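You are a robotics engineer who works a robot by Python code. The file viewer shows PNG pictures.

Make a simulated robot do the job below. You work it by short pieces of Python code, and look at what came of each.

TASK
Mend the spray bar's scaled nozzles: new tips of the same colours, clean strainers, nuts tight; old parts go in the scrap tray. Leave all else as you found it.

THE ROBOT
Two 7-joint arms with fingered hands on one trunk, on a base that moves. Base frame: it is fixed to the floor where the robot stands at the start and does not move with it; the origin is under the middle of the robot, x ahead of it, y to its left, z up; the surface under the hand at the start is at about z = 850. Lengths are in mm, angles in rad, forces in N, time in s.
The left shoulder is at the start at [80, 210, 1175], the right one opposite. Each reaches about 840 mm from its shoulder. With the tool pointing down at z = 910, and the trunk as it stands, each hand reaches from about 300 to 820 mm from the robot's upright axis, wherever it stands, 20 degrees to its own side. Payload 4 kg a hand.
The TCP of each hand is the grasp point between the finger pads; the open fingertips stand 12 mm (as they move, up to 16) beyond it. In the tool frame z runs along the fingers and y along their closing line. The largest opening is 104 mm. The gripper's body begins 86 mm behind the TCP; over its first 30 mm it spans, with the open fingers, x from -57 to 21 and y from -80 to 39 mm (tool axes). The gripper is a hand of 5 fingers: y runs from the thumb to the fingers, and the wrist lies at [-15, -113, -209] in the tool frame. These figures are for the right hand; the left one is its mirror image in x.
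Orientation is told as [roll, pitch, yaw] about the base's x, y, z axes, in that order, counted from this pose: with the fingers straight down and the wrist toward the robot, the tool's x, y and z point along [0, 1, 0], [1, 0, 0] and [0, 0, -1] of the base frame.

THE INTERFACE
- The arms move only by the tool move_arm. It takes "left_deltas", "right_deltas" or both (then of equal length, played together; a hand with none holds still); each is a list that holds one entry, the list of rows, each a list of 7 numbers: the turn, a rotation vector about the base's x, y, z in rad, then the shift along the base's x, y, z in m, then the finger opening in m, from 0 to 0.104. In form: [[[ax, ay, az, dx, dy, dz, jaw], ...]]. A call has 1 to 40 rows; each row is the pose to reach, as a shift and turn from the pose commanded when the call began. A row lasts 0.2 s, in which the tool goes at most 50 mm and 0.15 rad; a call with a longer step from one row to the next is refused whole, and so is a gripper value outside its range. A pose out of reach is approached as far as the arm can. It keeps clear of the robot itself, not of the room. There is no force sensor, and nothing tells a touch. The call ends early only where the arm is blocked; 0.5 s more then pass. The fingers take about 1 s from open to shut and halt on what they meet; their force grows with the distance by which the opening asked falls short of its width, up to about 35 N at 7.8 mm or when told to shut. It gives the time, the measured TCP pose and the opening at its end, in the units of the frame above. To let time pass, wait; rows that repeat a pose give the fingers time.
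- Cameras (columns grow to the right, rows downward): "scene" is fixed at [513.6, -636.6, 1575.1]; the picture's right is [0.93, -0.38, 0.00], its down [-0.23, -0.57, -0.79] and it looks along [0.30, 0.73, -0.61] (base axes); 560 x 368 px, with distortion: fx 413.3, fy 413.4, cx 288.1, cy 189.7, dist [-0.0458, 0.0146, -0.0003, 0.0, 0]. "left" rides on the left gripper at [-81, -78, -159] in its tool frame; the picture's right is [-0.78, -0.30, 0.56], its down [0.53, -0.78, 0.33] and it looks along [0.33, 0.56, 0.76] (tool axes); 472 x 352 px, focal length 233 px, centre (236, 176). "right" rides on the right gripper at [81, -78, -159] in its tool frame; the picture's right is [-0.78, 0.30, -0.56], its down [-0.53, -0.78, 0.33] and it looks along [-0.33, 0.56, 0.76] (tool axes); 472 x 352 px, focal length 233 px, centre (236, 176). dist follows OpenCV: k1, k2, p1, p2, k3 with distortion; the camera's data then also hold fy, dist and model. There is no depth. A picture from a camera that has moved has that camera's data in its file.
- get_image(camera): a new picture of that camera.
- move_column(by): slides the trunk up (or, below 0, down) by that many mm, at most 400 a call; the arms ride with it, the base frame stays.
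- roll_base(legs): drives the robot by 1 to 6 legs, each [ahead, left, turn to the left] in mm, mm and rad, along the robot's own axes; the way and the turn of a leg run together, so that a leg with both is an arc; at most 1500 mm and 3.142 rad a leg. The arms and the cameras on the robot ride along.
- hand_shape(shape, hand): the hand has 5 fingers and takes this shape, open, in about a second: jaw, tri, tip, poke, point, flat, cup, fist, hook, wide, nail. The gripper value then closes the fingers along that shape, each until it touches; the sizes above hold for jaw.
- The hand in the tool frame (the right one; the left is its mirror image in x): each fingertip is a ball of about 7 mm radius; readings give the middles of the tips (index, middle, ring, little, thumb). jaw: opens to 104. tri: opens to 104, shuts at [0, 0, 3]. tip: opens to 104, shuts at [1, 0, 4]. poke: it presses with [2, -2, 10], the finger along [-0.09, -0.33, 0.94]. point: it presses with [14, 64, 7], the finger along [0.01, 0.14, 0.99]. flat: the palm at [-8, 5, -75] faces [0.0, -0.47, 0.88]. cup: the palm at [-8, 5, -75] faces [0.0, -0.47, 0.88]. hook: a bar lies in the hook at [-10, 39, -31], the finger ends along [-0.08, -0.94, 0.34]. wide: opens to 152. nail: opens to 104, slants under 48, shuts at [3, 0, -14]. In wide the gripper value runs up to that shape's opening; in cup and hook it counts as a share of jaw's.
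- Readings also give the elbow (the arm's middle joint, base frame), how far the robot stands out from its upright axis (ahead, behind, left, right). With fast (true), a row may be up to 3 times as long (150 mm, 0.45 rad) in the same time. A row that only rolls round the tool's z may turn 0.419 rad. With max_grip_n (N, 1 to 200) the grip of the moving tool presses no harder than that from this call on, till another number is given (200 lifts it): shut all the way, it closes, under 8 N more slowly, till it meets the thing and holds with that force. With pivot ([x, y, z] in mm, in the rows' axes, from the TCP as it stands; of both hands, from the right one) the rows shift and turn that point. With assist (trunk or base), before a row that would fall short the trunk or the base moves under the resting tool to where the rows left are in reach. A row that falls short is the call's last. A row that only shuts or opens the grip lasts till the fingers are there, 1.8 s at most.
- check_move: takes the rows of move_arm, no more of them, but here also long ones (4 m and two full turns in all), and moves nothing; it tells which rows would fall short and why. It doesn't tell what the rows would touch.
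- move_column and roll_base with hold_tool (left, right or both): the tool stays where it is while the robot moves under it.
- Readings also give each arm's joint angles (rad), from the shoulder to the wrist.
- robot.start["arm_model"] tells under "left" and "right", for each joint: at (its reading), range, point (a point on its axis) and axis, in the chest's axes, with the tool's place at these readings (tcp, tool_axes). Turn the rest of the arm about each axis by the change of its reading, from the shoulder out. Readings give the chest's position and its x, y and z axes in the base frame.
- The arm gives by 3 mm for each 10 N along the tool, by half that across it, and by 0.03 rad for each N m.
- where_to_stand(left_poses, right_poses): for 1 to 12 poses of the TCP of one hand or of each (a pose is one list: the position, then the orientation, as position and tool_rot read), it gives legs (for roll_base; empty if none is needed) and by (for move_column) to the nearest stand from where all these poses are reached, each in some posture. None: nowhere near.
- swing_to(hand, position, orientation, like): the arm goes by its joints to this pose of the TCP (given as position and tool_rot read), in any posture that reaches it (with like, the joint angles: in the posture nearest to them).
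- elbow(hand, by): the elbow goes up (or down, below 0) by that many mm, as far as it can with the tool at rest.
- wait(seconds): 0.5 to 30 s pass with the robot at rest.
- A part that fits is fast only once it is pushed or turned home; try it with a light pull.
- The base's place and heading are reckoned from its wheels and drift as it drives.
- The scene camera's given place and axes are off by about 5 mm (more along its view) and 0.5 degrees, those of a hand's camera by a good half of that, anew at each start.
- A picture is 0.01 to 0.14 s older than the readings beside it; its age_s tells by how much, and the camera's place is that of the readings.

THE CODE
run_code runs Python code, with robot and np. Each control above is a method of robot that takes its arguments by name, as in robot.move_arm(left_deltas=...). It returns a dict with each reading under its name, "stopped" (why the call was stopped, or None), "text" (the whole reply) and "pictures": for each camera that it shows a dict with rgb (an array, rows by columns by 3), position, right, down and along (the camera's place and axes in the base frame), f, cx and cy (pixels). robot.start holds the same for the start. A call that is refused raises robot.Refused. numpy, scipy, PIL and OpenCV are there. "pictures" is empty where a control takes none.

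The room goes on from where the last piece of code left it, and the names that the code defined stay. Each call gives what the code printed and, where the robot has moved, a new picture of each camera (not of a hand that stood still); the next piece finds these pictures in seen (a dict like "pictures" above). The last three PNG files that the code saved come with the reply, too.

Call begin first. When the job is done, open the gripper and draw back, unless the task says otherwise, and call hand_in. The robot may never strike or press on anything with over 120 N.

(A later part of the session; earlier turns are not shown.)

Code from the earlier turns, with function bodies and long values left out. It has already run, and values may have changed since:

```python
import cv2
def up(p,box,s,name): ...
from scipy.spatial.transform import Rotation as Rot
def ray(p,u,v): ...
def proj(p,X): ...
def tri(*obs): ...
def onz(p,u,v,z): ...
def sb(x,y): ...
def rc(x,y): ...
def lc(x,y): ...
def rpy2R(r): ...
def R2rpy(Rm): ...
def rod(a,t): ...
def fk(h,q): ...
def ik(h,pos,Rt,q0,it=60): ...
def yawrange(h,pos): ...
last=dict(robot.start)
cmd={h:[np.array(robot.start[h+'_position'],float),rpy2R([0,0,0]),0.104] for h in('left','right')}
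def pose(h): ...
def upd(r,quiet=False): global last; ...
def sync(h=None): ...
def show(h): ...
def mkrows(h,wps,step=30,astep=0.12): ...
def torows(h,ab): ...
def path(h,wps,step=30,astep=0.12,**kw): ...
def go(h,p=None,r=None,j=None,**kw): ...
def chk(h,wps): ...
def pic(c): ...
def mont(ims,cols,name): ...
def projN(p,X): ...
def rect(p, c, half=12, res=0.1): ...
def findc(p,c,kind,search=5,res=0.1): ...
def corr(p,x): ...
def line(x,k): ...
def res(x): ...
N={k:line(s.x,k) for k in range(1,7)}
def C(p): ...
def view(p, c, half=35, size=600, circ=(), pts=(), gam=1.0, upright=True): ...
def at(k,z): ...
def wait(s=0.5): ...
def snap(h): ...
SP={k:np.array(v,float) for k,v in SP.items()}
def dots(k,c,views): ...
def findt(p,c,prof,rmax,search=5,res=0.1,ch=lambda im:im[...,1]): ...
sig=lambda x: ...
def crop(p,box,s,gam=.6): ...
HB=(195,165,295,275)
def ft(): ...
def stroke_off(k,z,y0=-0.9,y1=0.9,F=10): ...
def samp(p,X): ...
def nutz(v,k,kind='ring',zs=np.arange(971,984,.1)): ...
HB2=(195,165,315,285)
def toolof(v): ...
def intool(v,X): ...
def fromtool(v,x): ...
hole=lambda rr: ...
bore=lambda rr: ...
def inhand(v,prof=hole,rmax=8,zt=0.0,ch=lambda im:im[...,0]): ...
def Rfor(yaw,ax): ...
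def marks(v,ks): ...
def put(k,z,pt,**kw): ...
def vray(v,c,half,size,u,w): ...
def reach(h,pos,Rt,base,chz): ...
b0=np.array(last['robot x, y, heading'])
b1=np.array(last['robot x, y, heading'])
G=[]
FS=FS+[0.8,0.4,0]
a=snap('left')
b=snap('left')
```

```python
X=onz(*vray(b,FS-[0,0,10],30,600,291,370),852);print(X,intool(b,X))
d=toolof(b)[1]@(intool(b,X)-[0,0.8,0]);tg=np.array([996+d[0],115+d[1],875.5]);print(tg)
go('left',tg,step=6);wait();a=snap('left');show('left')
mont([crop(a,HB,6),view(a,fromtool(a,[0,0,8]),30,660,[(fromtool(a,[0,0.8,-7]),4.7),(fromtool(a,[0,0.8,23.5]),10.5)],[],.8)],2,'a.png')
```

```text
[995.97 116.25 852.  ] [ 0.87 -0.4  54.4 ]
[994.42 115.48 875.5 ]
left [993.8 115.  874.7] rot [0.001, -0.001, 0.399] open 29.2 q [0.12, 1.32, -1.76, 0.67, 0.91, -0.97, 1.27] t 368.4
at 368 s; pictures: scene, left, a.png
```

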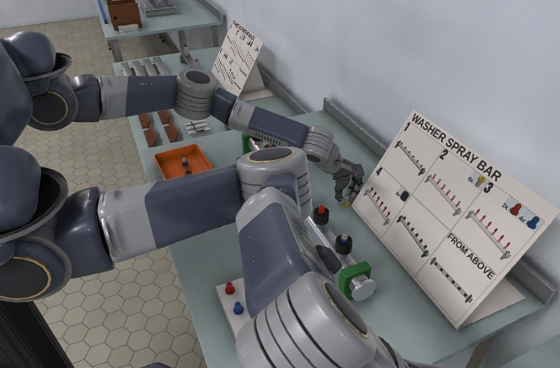

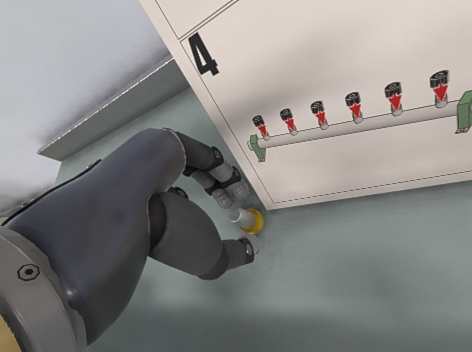

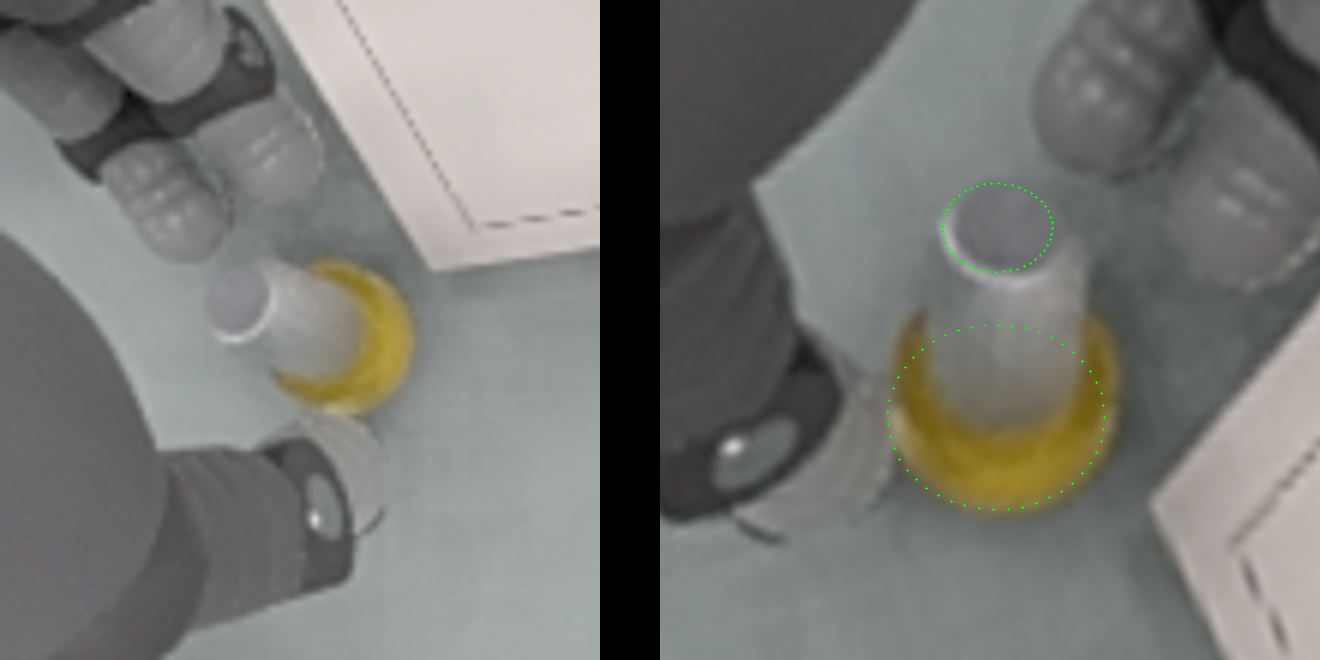

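```python
go('left',j=0,max_grip_n=5);wait();T=[snap('left')];print(ft(),last['left_opening'])
go('left',tg+[0,0,8],step=4);wait();T.append(snap('left'));print(ft(),last['left_opening'])
wait(3);T.append(snap('left'));print(ft(),last['left_opening'])
mont([crop(v,HB,6) for v in T],3,'a.png')
print(chk('left',[([990,130,1020],None),([720,200,1020],[0,0,0]),([640,150,900],None),([640,150,875],[-0.98,0,0])])[:600])
```

```text
[[-8.6, 5.9, 4.4], [8.9, 8.8, 4.4], [-0.3, -12.7, 3.4]] 4.7
[[-8.5, 5.7, 3.8], [8.9, 8.8, 4.4], [-0.3, -12.7, 3.4]] 3.5
[[-8.5, 5.7, 3.8], [8.9, 8.8, 4.4], [-0.3, -12.7, 3.4]] 3.5
every row is in reach
left fingertips at the last pose, as now bent (base frame): [[646.0, 141.0, 880.0], [650.0, 151.0, 865.0], [636.0, 216.0, 890.0], [634.0, 227.0, 883.0], [628.0, 147.0, 873.0]]
at 375 s; pictures: scene, left, a.png
```

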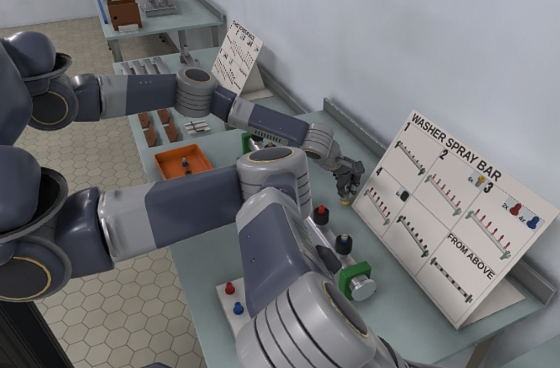

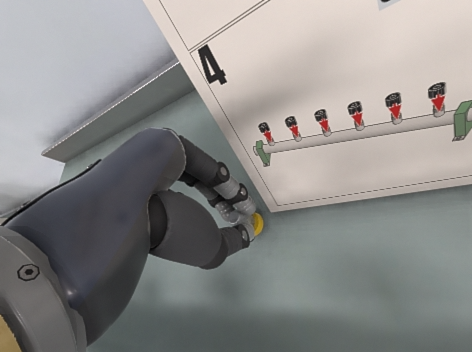

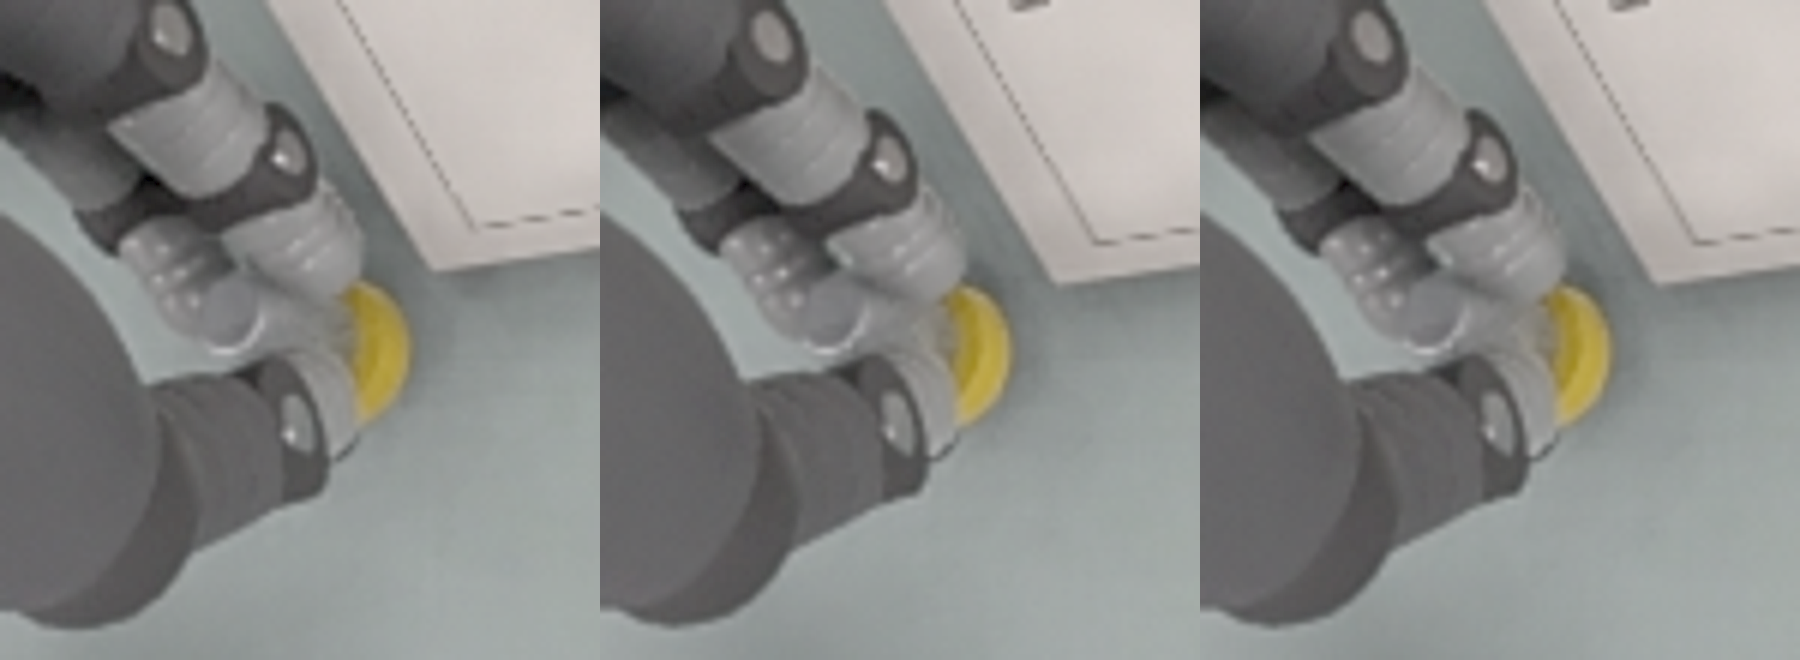

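```python
path('left',[([990,125,930],None),([975,140,1020],None),([800,170,1025],[0,0,0.1]),([720,170,1000],[0,0,0]),([645,150,915],None)],step=30)
print(last['left_opening'])
if last['left_opening']>2:
    go('left',[645,150,895],[-0.98,0,0]);wait();show('left');print(last['left_elbow']);a=snap('left')
    up(a,(150,120,350,320),4,'a.png')
```

```text
3.3
left [647.  150.1 895.7] rot [-0.981, 0.0, 0.006] open 2.7 q [1.56, 1.29, -2.45, 1.87, 0.35, 0.25, 1.66] t 382.8
[353.6, 498.1, 1180.6]
at 383 s; pictures: scene, left, a.png
```

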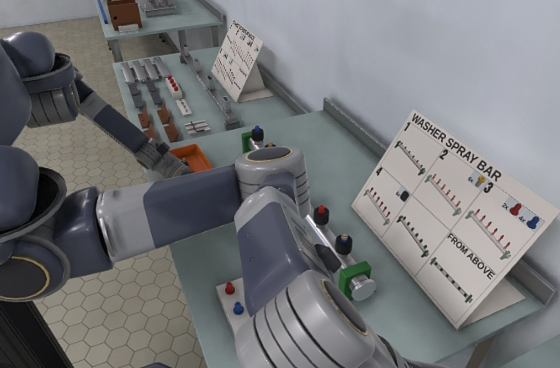

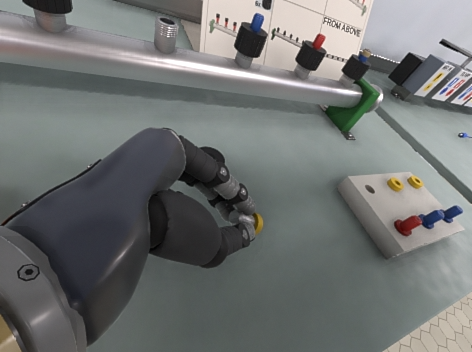

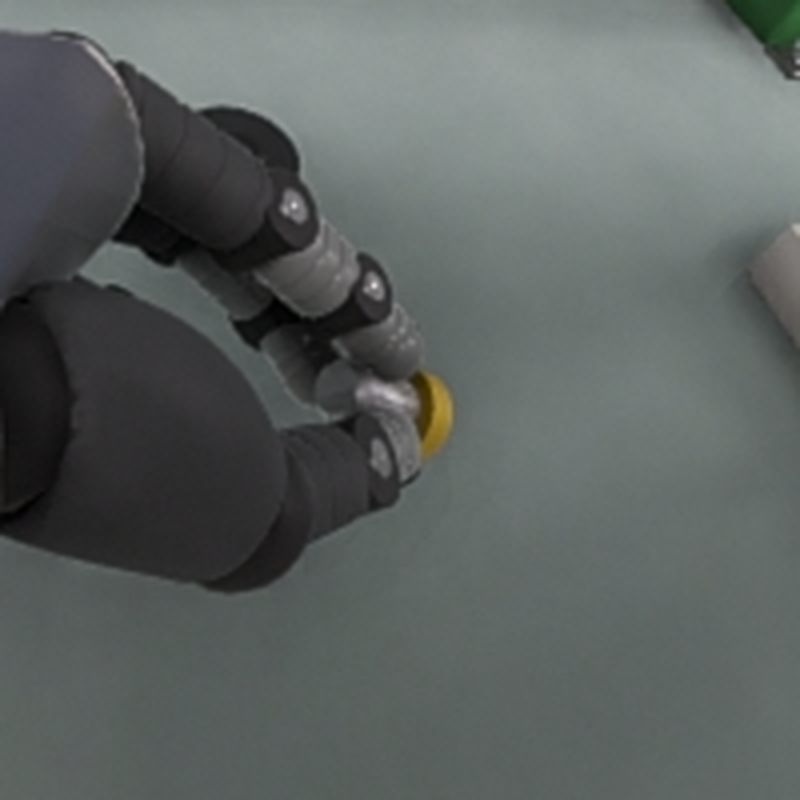

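```python
for zz in(884,879,875.5):
    go('left',[645,150,zz],step=4);wait();show('left')
    if pose('left')[0][2]>zz+2.5:break
a=snap('left')
go('left',j=32);wait(1.5);b=snap('left')
go('left',[645,165,930],step=10);go('left',[645,160,940],[0,0,0]);wait();c=snap('left')
mont([crop(a,HB2,4.5),crop(b,HB2,4.5),crop(c,(230,170,350,290),4.5)],3,'a.png')
```

```text
left [646.5 148.4 883.8] rot [-0.981, 0.0, 0.006] open 2.7 q [1.56, 1.26, -2.46, 1.84, 0.34, 0.26, 1.65] t 384.4
left [646.8 148.9 879.9] rot [-0.981, 0.0, 0.006] open 2.9 q [1.56, 1.25, -2.47, 1.83, 0.34, 0.26, 1.64] t 385.6
left [646.5 150.1 876.1] rot [-0.981, 0.0, 0.006] open 3.7 q [1.56, 1.24, -2.48, 1.82, 0.33, 0.27, 1.64] t 386.8
  off [ 1.7 -1.5  1.6] [-0.001, -0.0, 0.006]
at 394 s; pictures: scene, left, a.png
```

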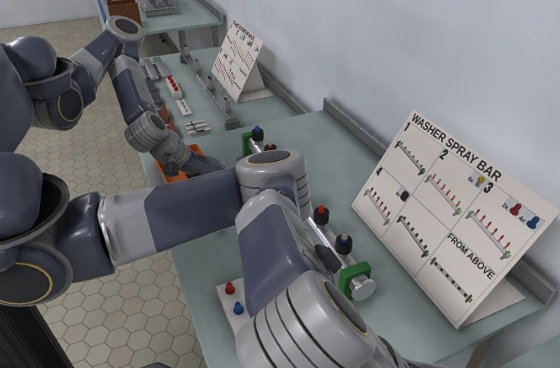

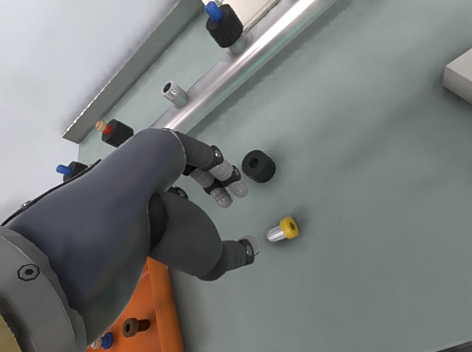

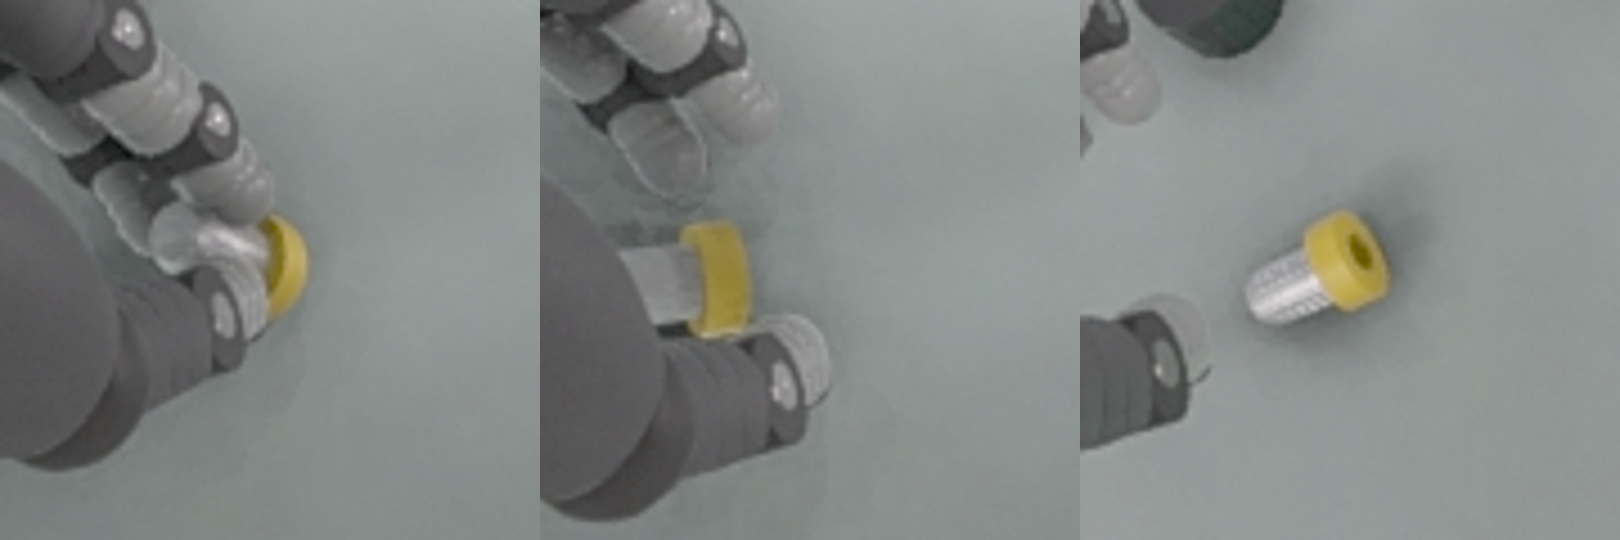

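```python
go('left',[722,222,915],[0,0,0]);wait();a=snap('left')
upd(robot.hand_shape(shape='tip',hand='left'));
go('left',[660,150,925],[0,0,-0.5],j=36);wait();b=snap('left')
c0=np.array([645,145,862.]);
def grid(im,half,res,step=5):
    im=im.copy();n=int(half/res)
    for k in np.arange(-(half//step)*step,half+1,step):
        for l in np.arange(-(half//step)*step,half+1,step):
            cv2.circle(im,(int(n+k/res),int(n+l/res)),2 if k or l else 5,(255,0,0),-1)
    return im
mont([grid(rect(C(v),c0,30,.1),30,.1) for v in(a,b,c)],3,'a.png');print(a['position'],b['position'],c['position'])
```

```text
off [ 0.7 -1.   2.2] [-0.003, -0.0, 0.003]
[ 644.2  139.6 1074.5] [ 550.8  115.2 1084.1] [ 566.5   77.9 1099.6]
at 399 s; pictures: scene, left, a.png
```

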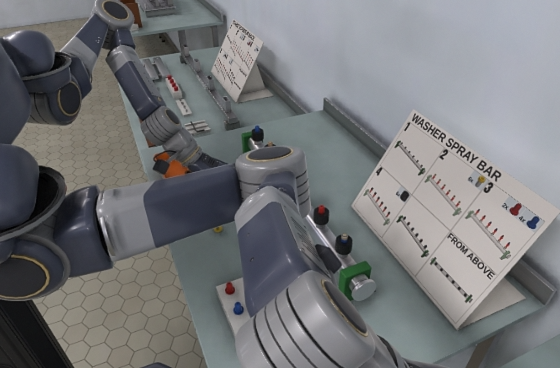

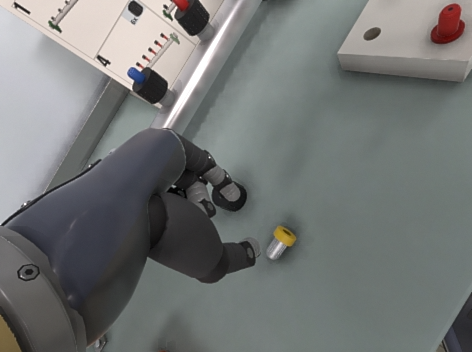

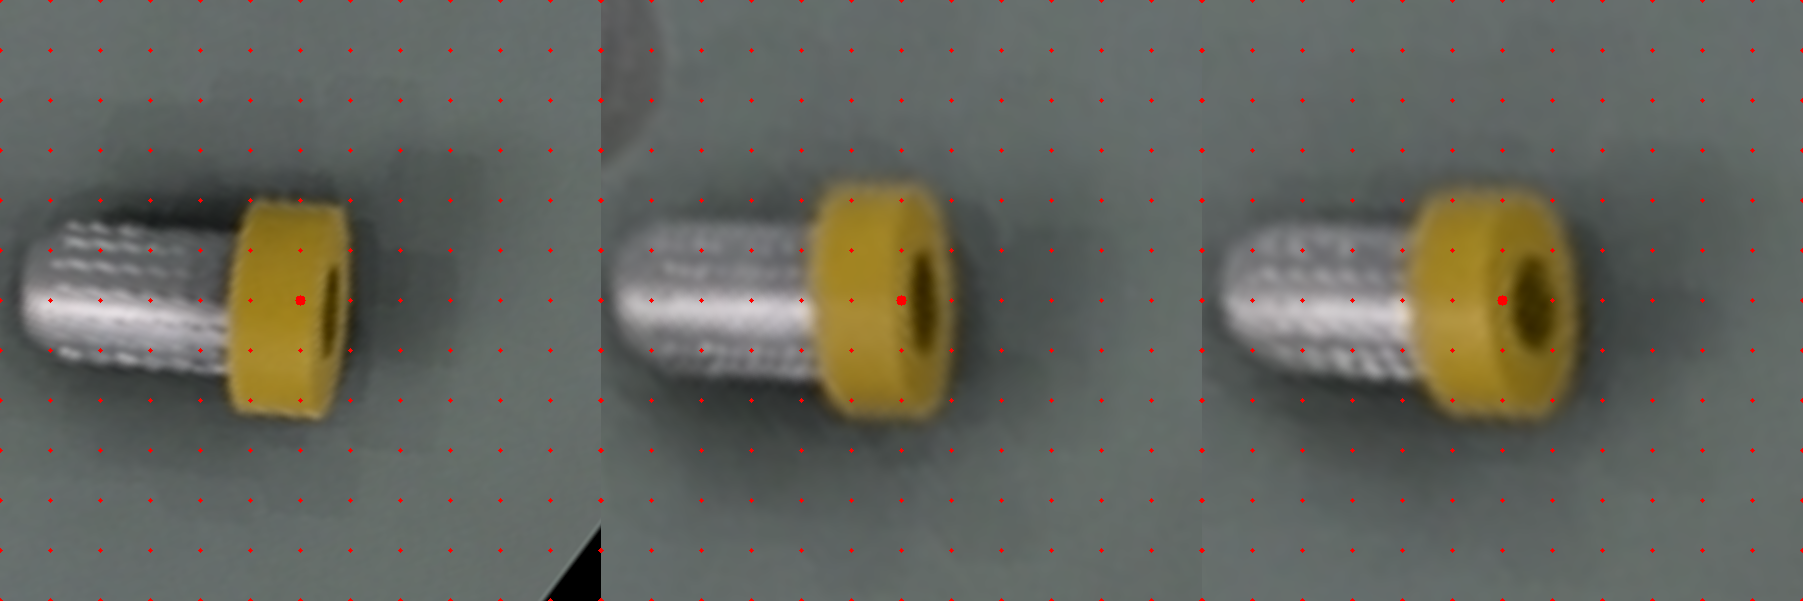

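```python
Pc=np.array([644.2,145.9,862.3]);yw=-0.075
def Rlean(a): return Rot.from_euler('z',yw).as_matrix()@rpy2R([a,0,0])
gp=np.array([-0.4,0,3.5])
def gpos(P,Rm): return np.array(P)-Rm@gp
R1=Rlean(0.55);off=np.array([-1.2,0.8,-0.6])
print(chk('left',[(gpos(Pc+[0,0,40],R1),R1),(gpos(Pc,R1),R1),(gpos(Pc+[0,0,25],R1),R1),(gpos(Pc+[0,0,25],Rlean(-.83)),Rlean(-.83))])[:300])
go('left',gpos(Pc+[0,0,45],R1)+off,R1);go('left',gpos(Pc+[0,0,1],R1)+off,R1,step=8);wait();a=snap('left');show('left');print(ft())
def ring3(c,ax,r,n=40):
    ax=np.array(ax,float);ax/=np.linalg.norm(ax);u=np.cross(ax,[0.3,0.2,1]);u/=np.linalg.norm(u);w=np.cross(ax,u);t=np.linspace(0,2*np.pi,n,endpoint=False)
    return np.array(c)+r*(np.cos(t)[:,None]*u+np.sin(t)[:,None]*w)
def view3(v,c,rings,half=28,size=700,pts=(),gam=.8):
    im=view(v,c,half,size,[],pts,gam)
    for cc,ax,r in rings:
        for u in projN(view.vc,ring3(cc,ax,r)): cv2.circle(im,(int(round(u[0])),int(round(u[1]))),1,(0,255,0),-1)
    return im
ax=np.array([0.075,1,-0.19]);ax/=np.linalg.norm(ax)
g0=fromtool(a,gp);print(g0,g0-Pc)
mont([view3(a,Pc,[(Pc-4*ax,ax,10.5),(Pc-4*ax,ax,4.4),(Pc+4*ax,ax,10.5),(Pc+27*ax,ax,4.7)],pts=[g0,fromtool(a,last['left_fingertips'][0]),fromtool(a,last['left_fingertips'][4])])],1,'a.png')
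```

```text
every row is in reach
left fingertips at the last pose, as now bent (base frame): [[670.0, 143.0, 888.0], [644.0, 189.0, 915.0], [642.0, 206.0, 909.0], [642.0, 218.0, 905.0], [619.0, 148.0, 888.0]]
left [643.8 146.2 866.5] rot [0.554, -0.002, -0.074] open 35.6 q [0.31, 1.29, -2.27, 2.01, 0.48, -1.8, 1.74] t 403.7
[[-0.8, 25.0, 3.6], [9.2, -3.9, -46.7], [-0.2, -26.2, 3.3]]
[642.2  146.95 863.29] [-2.    1.05  0.99]
at 404 s; pictures: scene, left, a.png
```

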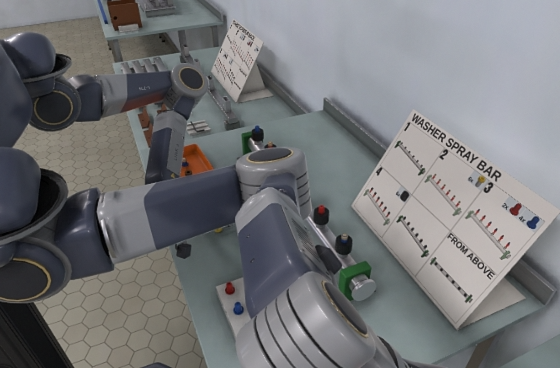

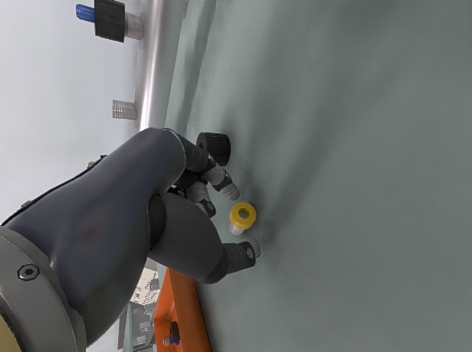

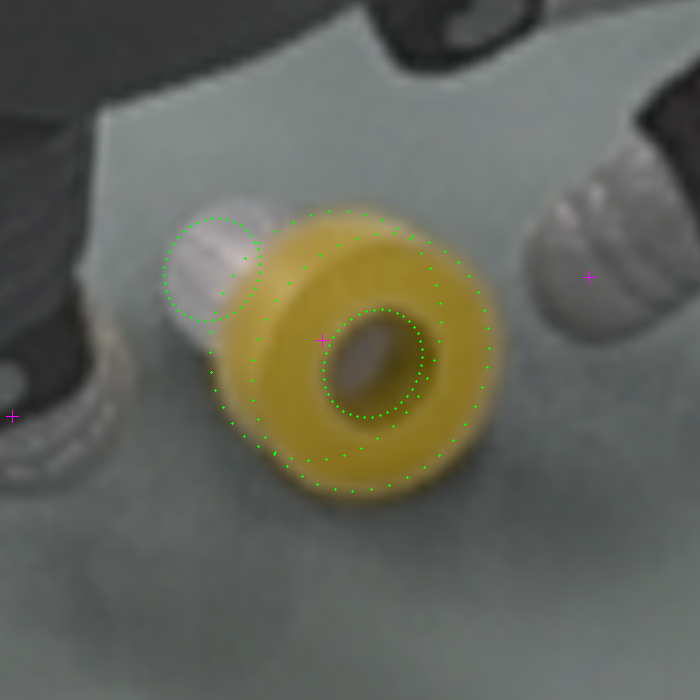

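```python
go('left',cmd['left'][0]+[2,-0.8,-1]);go('left',j=0,max_grip_n=4);wait();T=[snap('left')];print(ft(),last['left_opening'])
go('left',cmd['left'][0]+[0,0,7],step=4);wait();T.append(snap('left'));print(ft(),last['left_opening'])
wait(2);T.append(snap('left'));print(ft(),last['left_opening'])
mont([crop(v,HB,6) for v in T],3,'a.png')
```

```text
[[-1.0, 14.2, 3.6], [8.9, -3.2, -55.6], [-0.3, -15.8, 2.9]] 13.7
[[-1.0, 14.2, 3.6], [8.9, -3.2, -55.6], [1.3, -16.6, 3.2]] 13.8
[[-1.0, 14.2, 3.6], [8.9, -3.2, -55.6], [-0.4, -16.9, 3.6]] 12.2
at 410 s; pictures: scene, left, a.png
```

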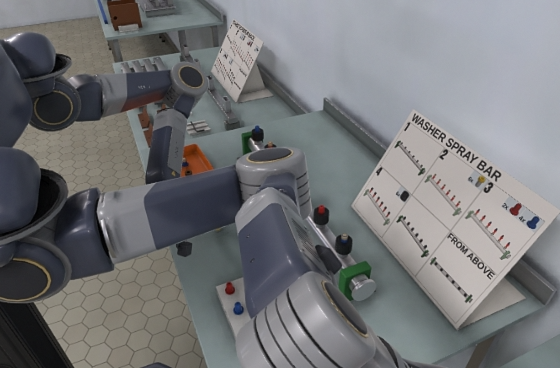

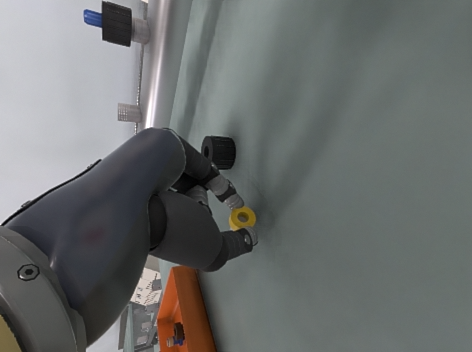

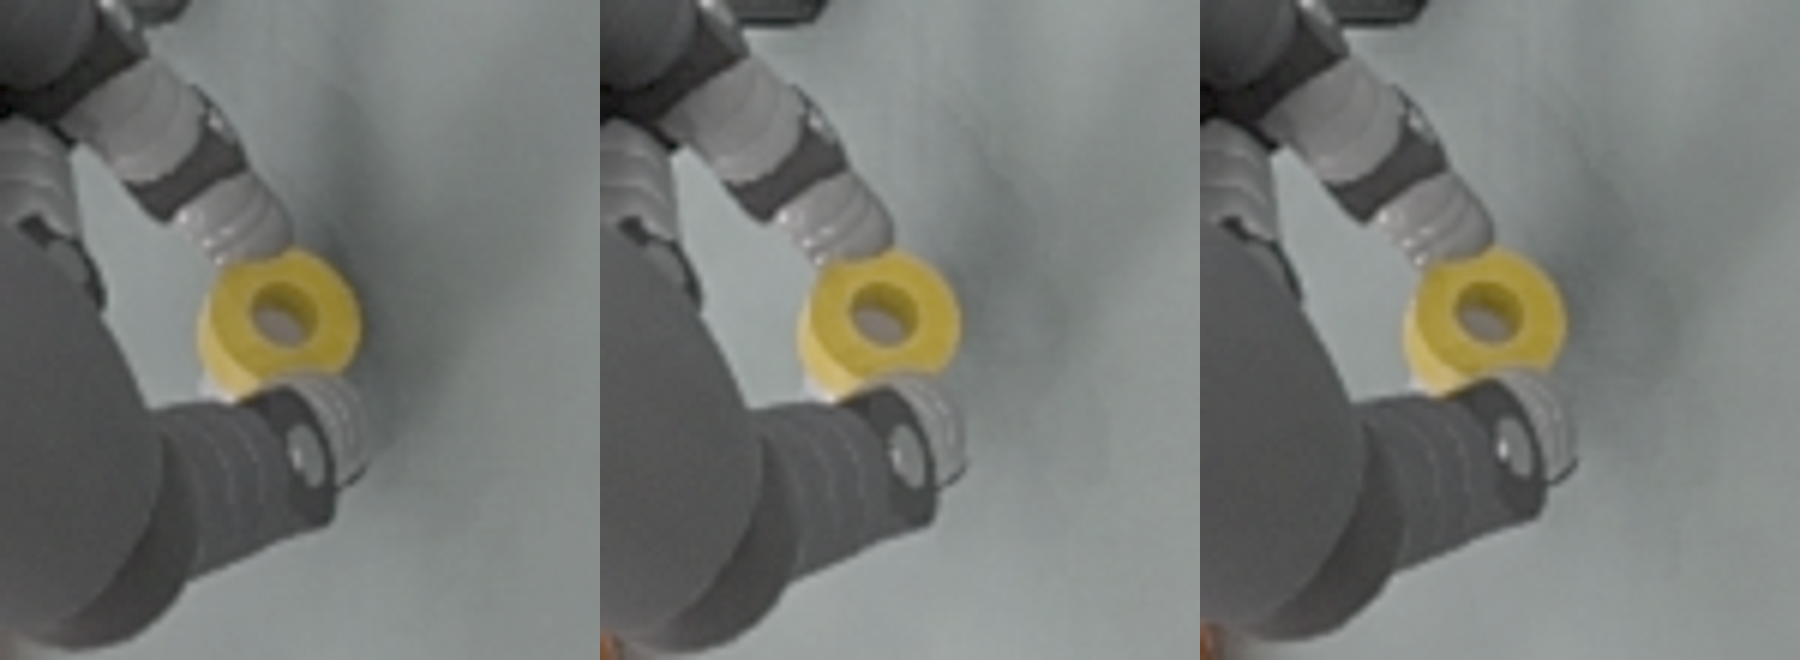

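```python
R2=Rlean(-0.83);o2=cmd['left'][0]-gpos(Pc+[0,0,7],R1)
path('left',[(gpos(Pc+[0,0,23],Rlean(0.3))+o2,Rlean(0.3)),(gpos(Pc+[0,0,23],R2)+o2,R2)],astep=.1);wait();a=snap('left');show('left')
g0=fromtool(a,gp+[0,-1.2,0]);print(g0)
go('left',gpos([Pc[0],Pc[1],878.7],R2)+o2,step=3);wait();b=snap('left');show('left');g1=fromtool(b,gp+[0,-1.2,0]);print(g1)
zd=np.array([0,0,-1.])
mont([view3(v,g,[(g-4*zd,zd,10.5),(g-4*zd,zd,4.4),(g+4*zd,zd,10.5),(g+27*zd,zd,4.7)]) for v,g in((a,g0),(b,g1))],2,'a.png')
```

```text
left [646.9 149.5 885.7] rot [-0.831, 0.0, -0.066] open 13.1 q [1.5, 1.36, -2.4, 1.95, 0.09, 0.11, 1.88] t 413.7
[645.04 146.79 883.4 ]
left [646.  149.1 880.1] rot [-0.831, 0.0, -0.064] open 11.6 q [1.5, 1.34, -2.41, 1.92, 0.09, 0.11, 1.87] t 415.1
[645.13 147.01 878.28]
at 415 s; pictures: scene, left, a.png
```

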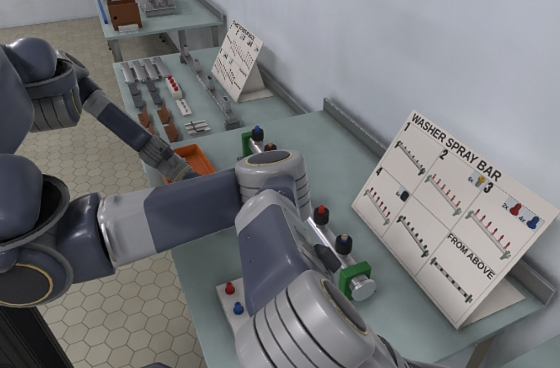

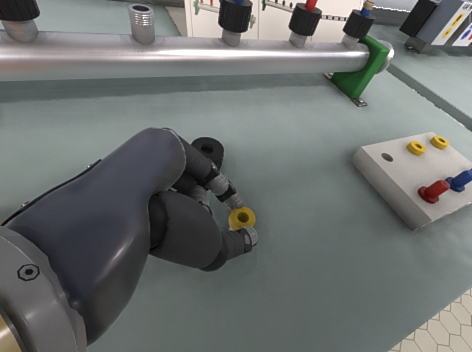

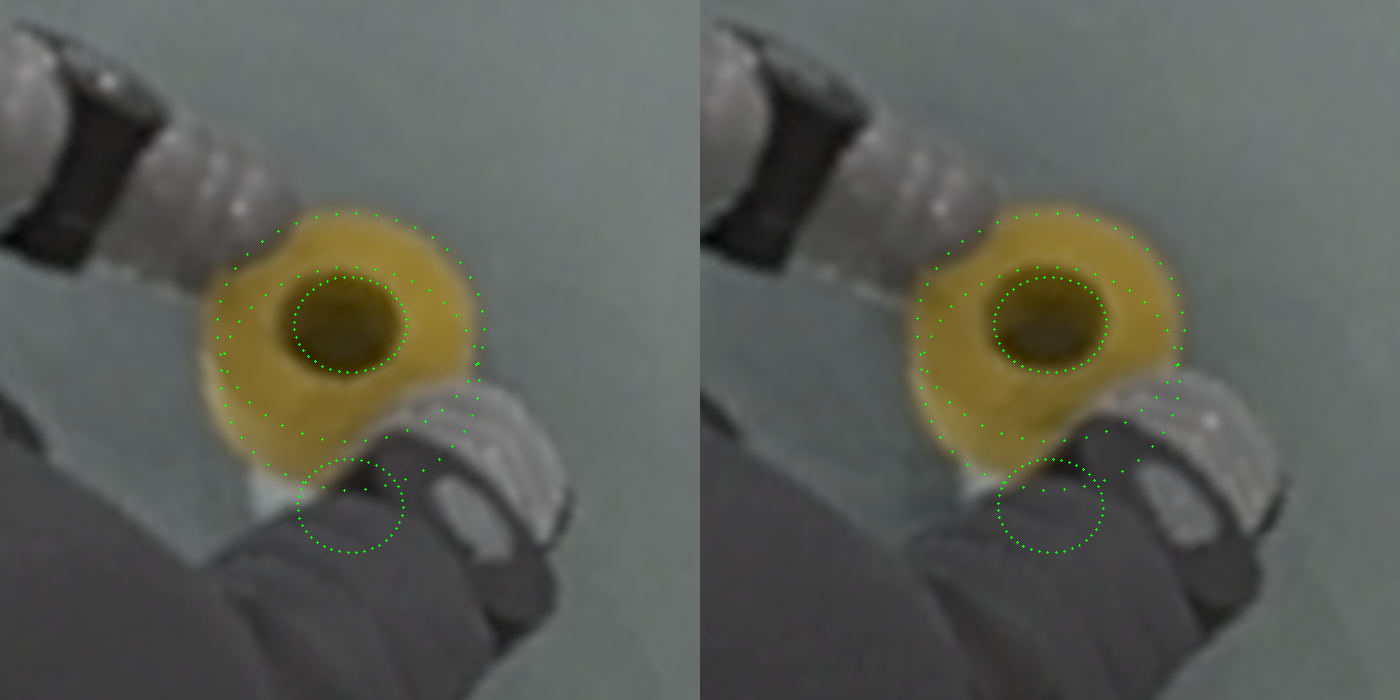

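```python
go('left',j=38);wait(1);a=snap('left')
go('left',cmd['left'][0]+[0,10,40],step=8);go('left',[645,146,940],[0,0,0]);wait();b=snap('left')
mont([view3(v,g1,[(g1-4*zd,zd,10.5),(g1+27*zd,zd,4.7)]) for v in (a,b)],2,'a.png')
```

```text
at 422 s; pictures: scene, left, a.png
```

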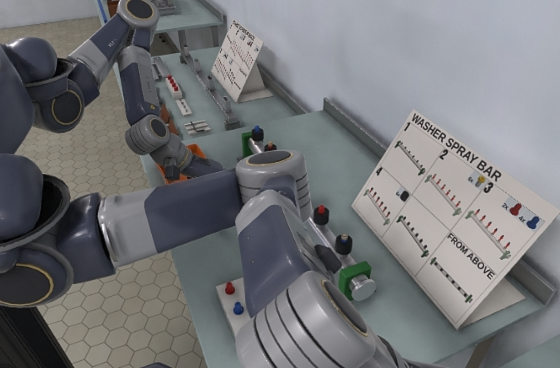

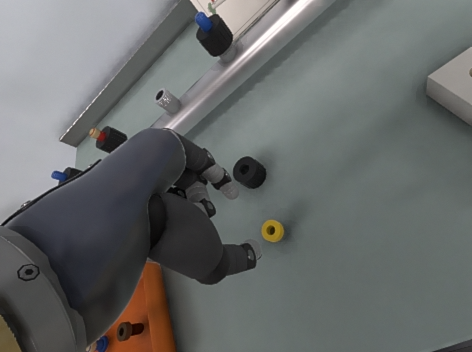

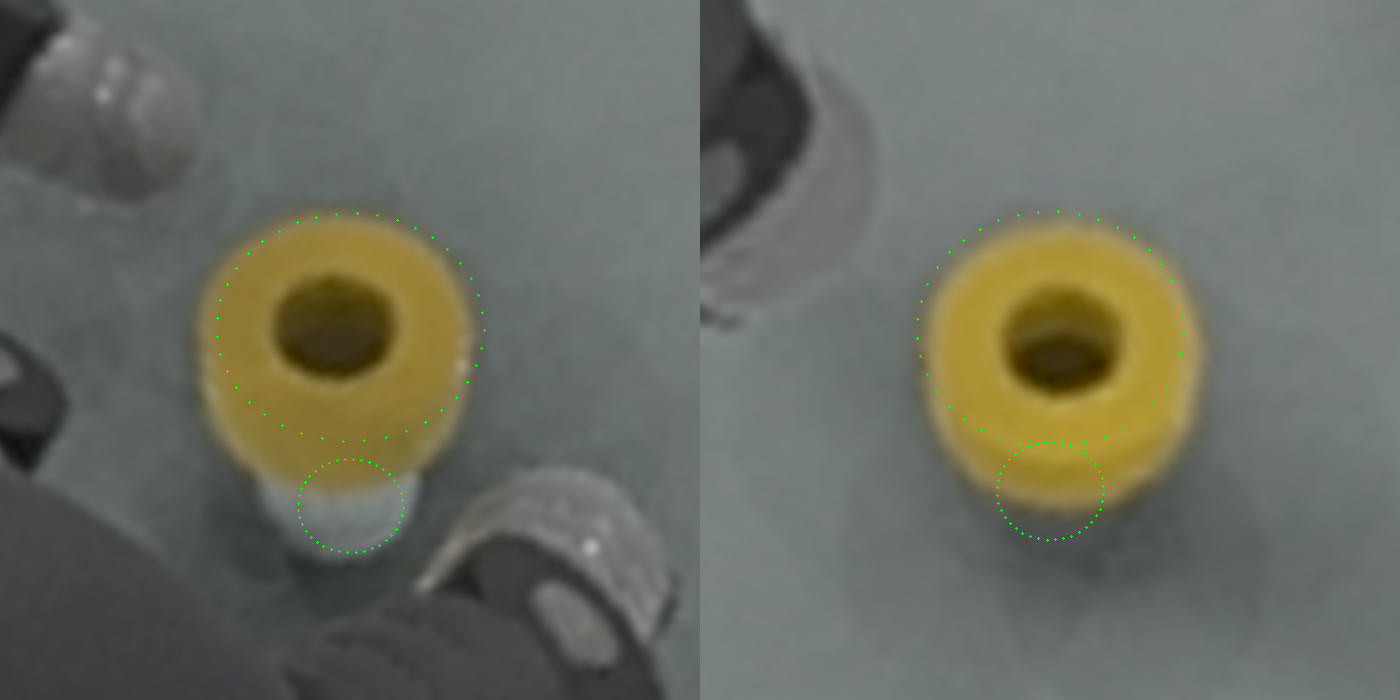

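```python
NS=np.array([645,147,882.5])
o=[]
for v in(a,b):
    uv,sc,X=findt(C(v),NS,hole,8);o.append((C(v),*uv));print(X,sc)
print(tri(*o))
go('left',[645,200,970]);upd(robot.hand_shape(shape='tri',hand='left'))
OS=np.array([625.5,386,886.5])
print(chk('left',[(OS+[0,0,80],[0,0,0.6]),(OS,None)])[:200])
go('left',OS+[0,0,80],[0,0,0.6],j=36);go('left',OS+[0,0,15],step=15);wait();show('left')
def centre(P,prof=hole,rmax=8,want=(0,0),ch=lambda im:im[...,0],n=3,tol=0.45,dot=None):
    for i in range(n):
        v=snap('left')
        uv,sc,X=(findc(C(v),P,dot) if dot else findt(C(v),P,prof,rmax,ch=ch))
        t,Rt=toolof(v);e=X-(t+Rt@[want[0],want[1],0]);e[2]=0
        print(' centre',X,round(float(sc),2),e[:2],'tool z',round(t[2],1))
        if np.hypot(*e[:2])<tol or sc<.55:break
        go('left',cmd['left'][0]+e*.8);wait()
    return v
a=centre(OS)
mont([crop(a,HB,6)],1,'a.png')
```

```text
[645.5 148.4 882.5] 0.97059923
[644.5 145.1 882.5] 0.9665379
(array([646.63, 146.74, 878.42]), array([0.63, 0.63]))
every row is in reach
left fingertips at the last pose, as now bent (base frame): [[679.0, 412.0, 884.0], [666.0, 425.0, 882.0], [606.0, 402.0, 942.0], [598.0, 410.0, 949.0], [578.0, 352.0, 884.0]]
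  off [ 2.  -0.6  2.2] [0.004, -0.006, 0.005]
  off [ 2.8 -3.1  1.8] [0.003, -0.004, 0.006]
left [628.4 382.6 903.7] rot [-0.001, -0.006, 0.604] open 36.0 q [1.69, 1.59, -2.18, 2.21, 0.44, -0.97, 1.62] t 428.6
 centre [620.9 385.9 886.5] 0.97 [-4.77  1.18] tool z 903.7
 centre [621.3 384.9 886.5] 0.96 [-0.73 -0.44] tool z 902.6
 centre [622.7 385.5 886.5] 0.96 [-0.36 -0.  ] tool z 902.3
at 431 s; pictures: scene, left, a.png
```

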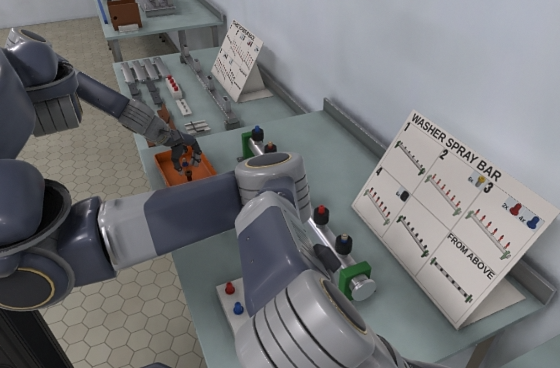

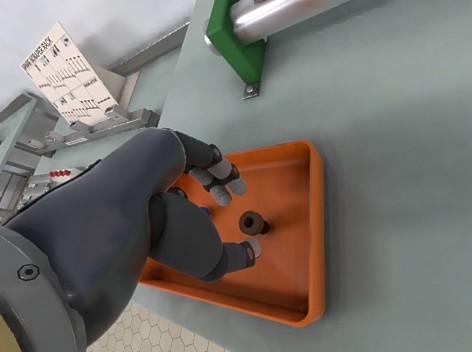

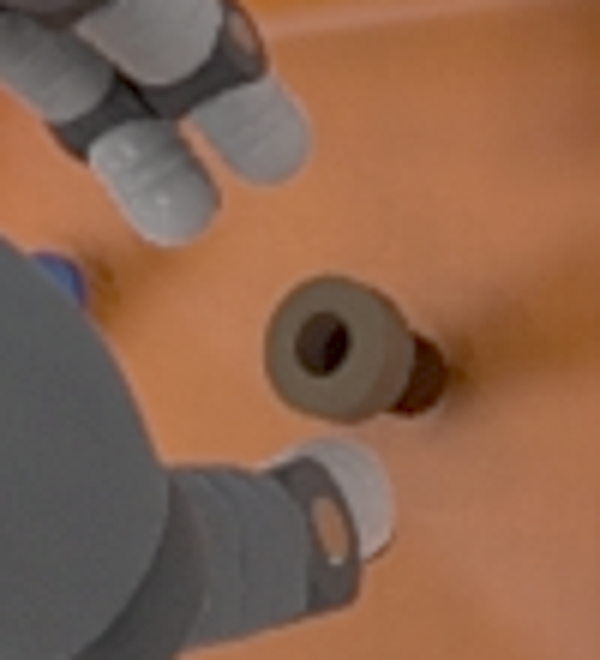

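```python
base=cmd['left'][0].copy();base[2]+=886.3-902.5
go('left',base,step=6);wait();show('left')
def holdtest(F,times=(0.5,5,8,8,10)):
    go('left',j=0,max_grip_n=F);go('left',base+[0,0,4],step=4);T=[]
    for i,t in enumerate(times):
        if i: go('left',base+[0,0,4+i%2],[0,0,0.6+0.07*(i%2)])
        wait(t);T.append(snap('left'));print(last['time_s'],last['left_opening'],ft())
    return T
T=holdtest(2.5)
mont([crop(v,(210,180,280,255),6,.5) for v in T],5,'a.png')
```

```text
left [622.6 387.  885.7] rot [-0.001, -0.006, 0.605] open 36.0 q [1.71, 1.54, -2.22, 2.18, 0.36, -0.96, 1.62] t 432.0
  off [ 1.7  -1.99  0.7 ] [0.004, -0.007, 0.003]
434.4 13.7 [[-9.2, 14.3, 3.8], [9.3, 16.7, 4.4], [-0.3, -14.3, 3.4]]
440.0 13.7 [[-9.2, 14.3, 3.8], [9.3, 16.7, 4.4], [-0.3, -14.3, 3.4]]
448.7 13.7 [[-9.2, 14.3, 3.8], [9.3, 16.7, 4.4], [-0.3, -14.3, 3.4]]
457.3 13.7 [[-9.2, 14.3, 3.8], [9.3, 16.7, 4.4], [-0.3, -14.3, 3.4]]
468.6 13.7 [[-9.2, 14.3, 3.8], [9.3, 16.7, 4.4], [-0.3, -14.3, 3.4]]
at 469 s; pictures: scene, left
```

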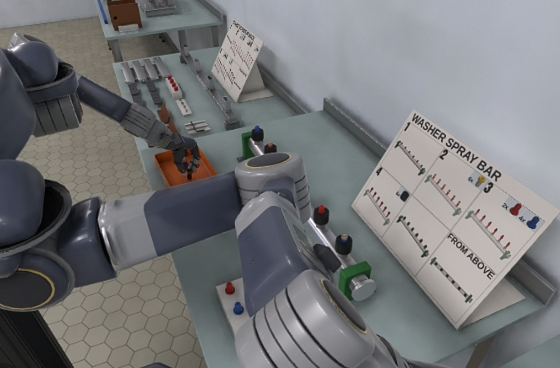

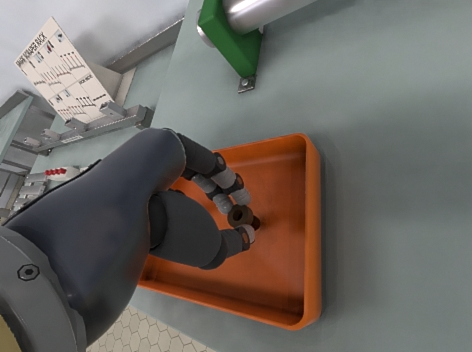

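```python
mont([crop(v,(210,180,280,255),6,.5) for v in T],3,'a.png')
for v in T:
    X,sc=inhand(v);print(intool(v,X),sc)
go('left',base+[0,0,0.3],[0,0,0.6],step=2);go('left',j=36);wait();go('left',base+[0,0,70],step=15);wait()
```

```text
[0.28 3.11 0.02] 0.8611168
[0.28 3.03 0.02] 0.86180925
[0.28 3.11 0.01] 0.8692601
[0.33 2.95 0.01] 0.8612774
[ 0.28  3.11 -0.  ] 0.862575
at 473 s; pictures: scene, left, a.png
```

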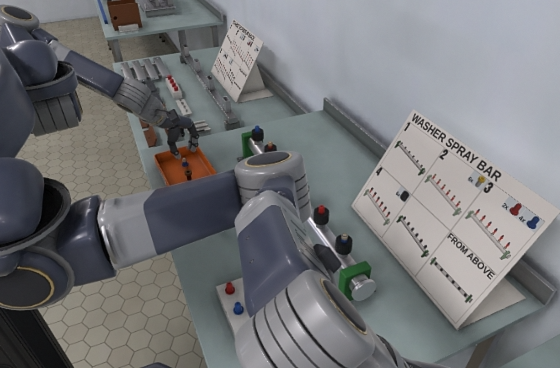

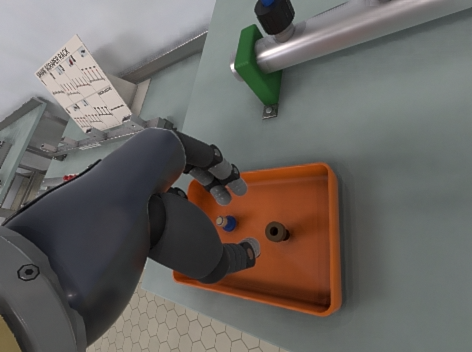

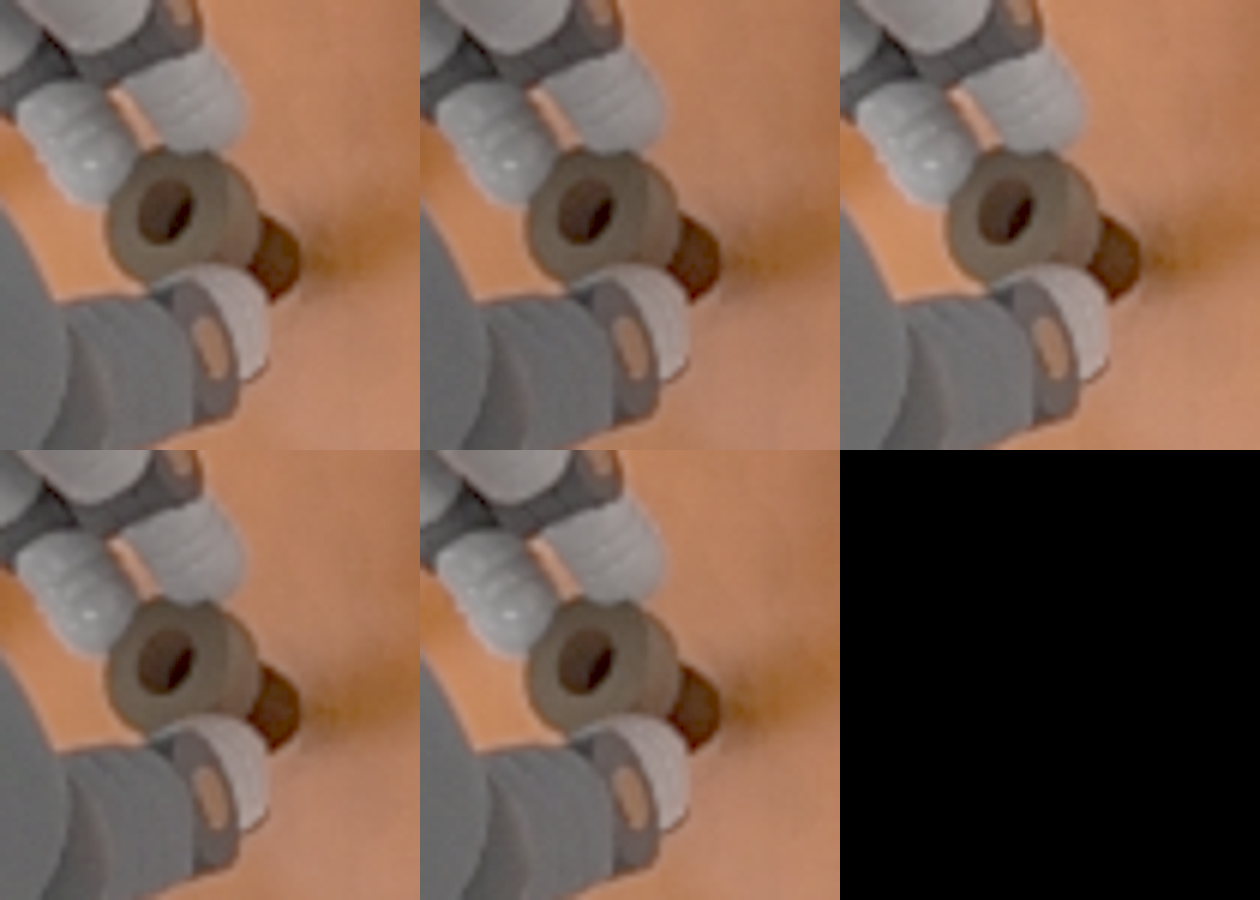

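```python
go('left',[645,250,970],[0,0,0.2]);go('left',NS+[-3,1,60],[0,0,-0.3]);go('left',NS+[-3,1,16],step=12);wait()
a=centre(NS,want=(0,1.8));dz=np.mean([toolof(a)[0][2],pose('left')[0][2]])-cmd['left'][0][2];print('dz',dz)
base=cmd['left'][0].copy();base[2]=882.2-0.6*dz
go('left',base,step=6);wait();show('left');a=centre(NS,want=(0,1.8),n=2)
base=cmd['left'][0].copy()
go('left',j=0,max_grip_n=2.5);wait();b=snap('left');print(last['left_opening'],ft())
go('left',base+[0,0,6],step=3);wait(2);c=snap('left');print(last['left_opening'],ft())
mont([crop(v,(210,180,280,255),8,.7) for v in (a,b,c)],3,'a.png')
```

```text
off [ 3.2 -0.9  0.7] [0.001, -0.004, 0.0]
 centre [646.3 144.7 882.5] 0.94 [ 0.27 -0.9 ] tool z 898.8
 centre [644.5 145.7 882.5] 0.94 [ 0.38 -0.27] tool z 899.3
 centre [645.2 144.4 882.5] 0.95 [-0.58 -0.27] tool z 899.0
  off [ 2.64 -0.25  0.7 ] [0.001, -0.004, 0.0]
dz 0.6471269828418826
  off [-0.26 -2.45  1.19] [-0.001, -0.002, 0.0]
left [641.7 144.5 883.3] rot [0.002, -0.004, -0.3] open 36.1 q [1.06, 1.4, -2.27, 2.24, 0.25, -0.96, 1.43] t 481.7
 centre [644.2 146.2 882.5] 0.95 [0.66 0.42] tool z 882.5
  off [ 0.91 -2.18  0.89] [0.001, -0.004, 0.0]
 centre [644.2 146.1 882.5] 0.95 [0.56 0.  ] tool z 882.0
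10.5 [[-9.1, 9.8, 5.5], [9.4, 11.5, 4.3], [-1.0, -18.5, 3.1]]
10.5 [[-9.1, 9.8, 5.5], [9.4, 11.5, 4.3], [-1.0, -18.5, 3.1]]
at 488 s; pictures: scene, left, a.png
```

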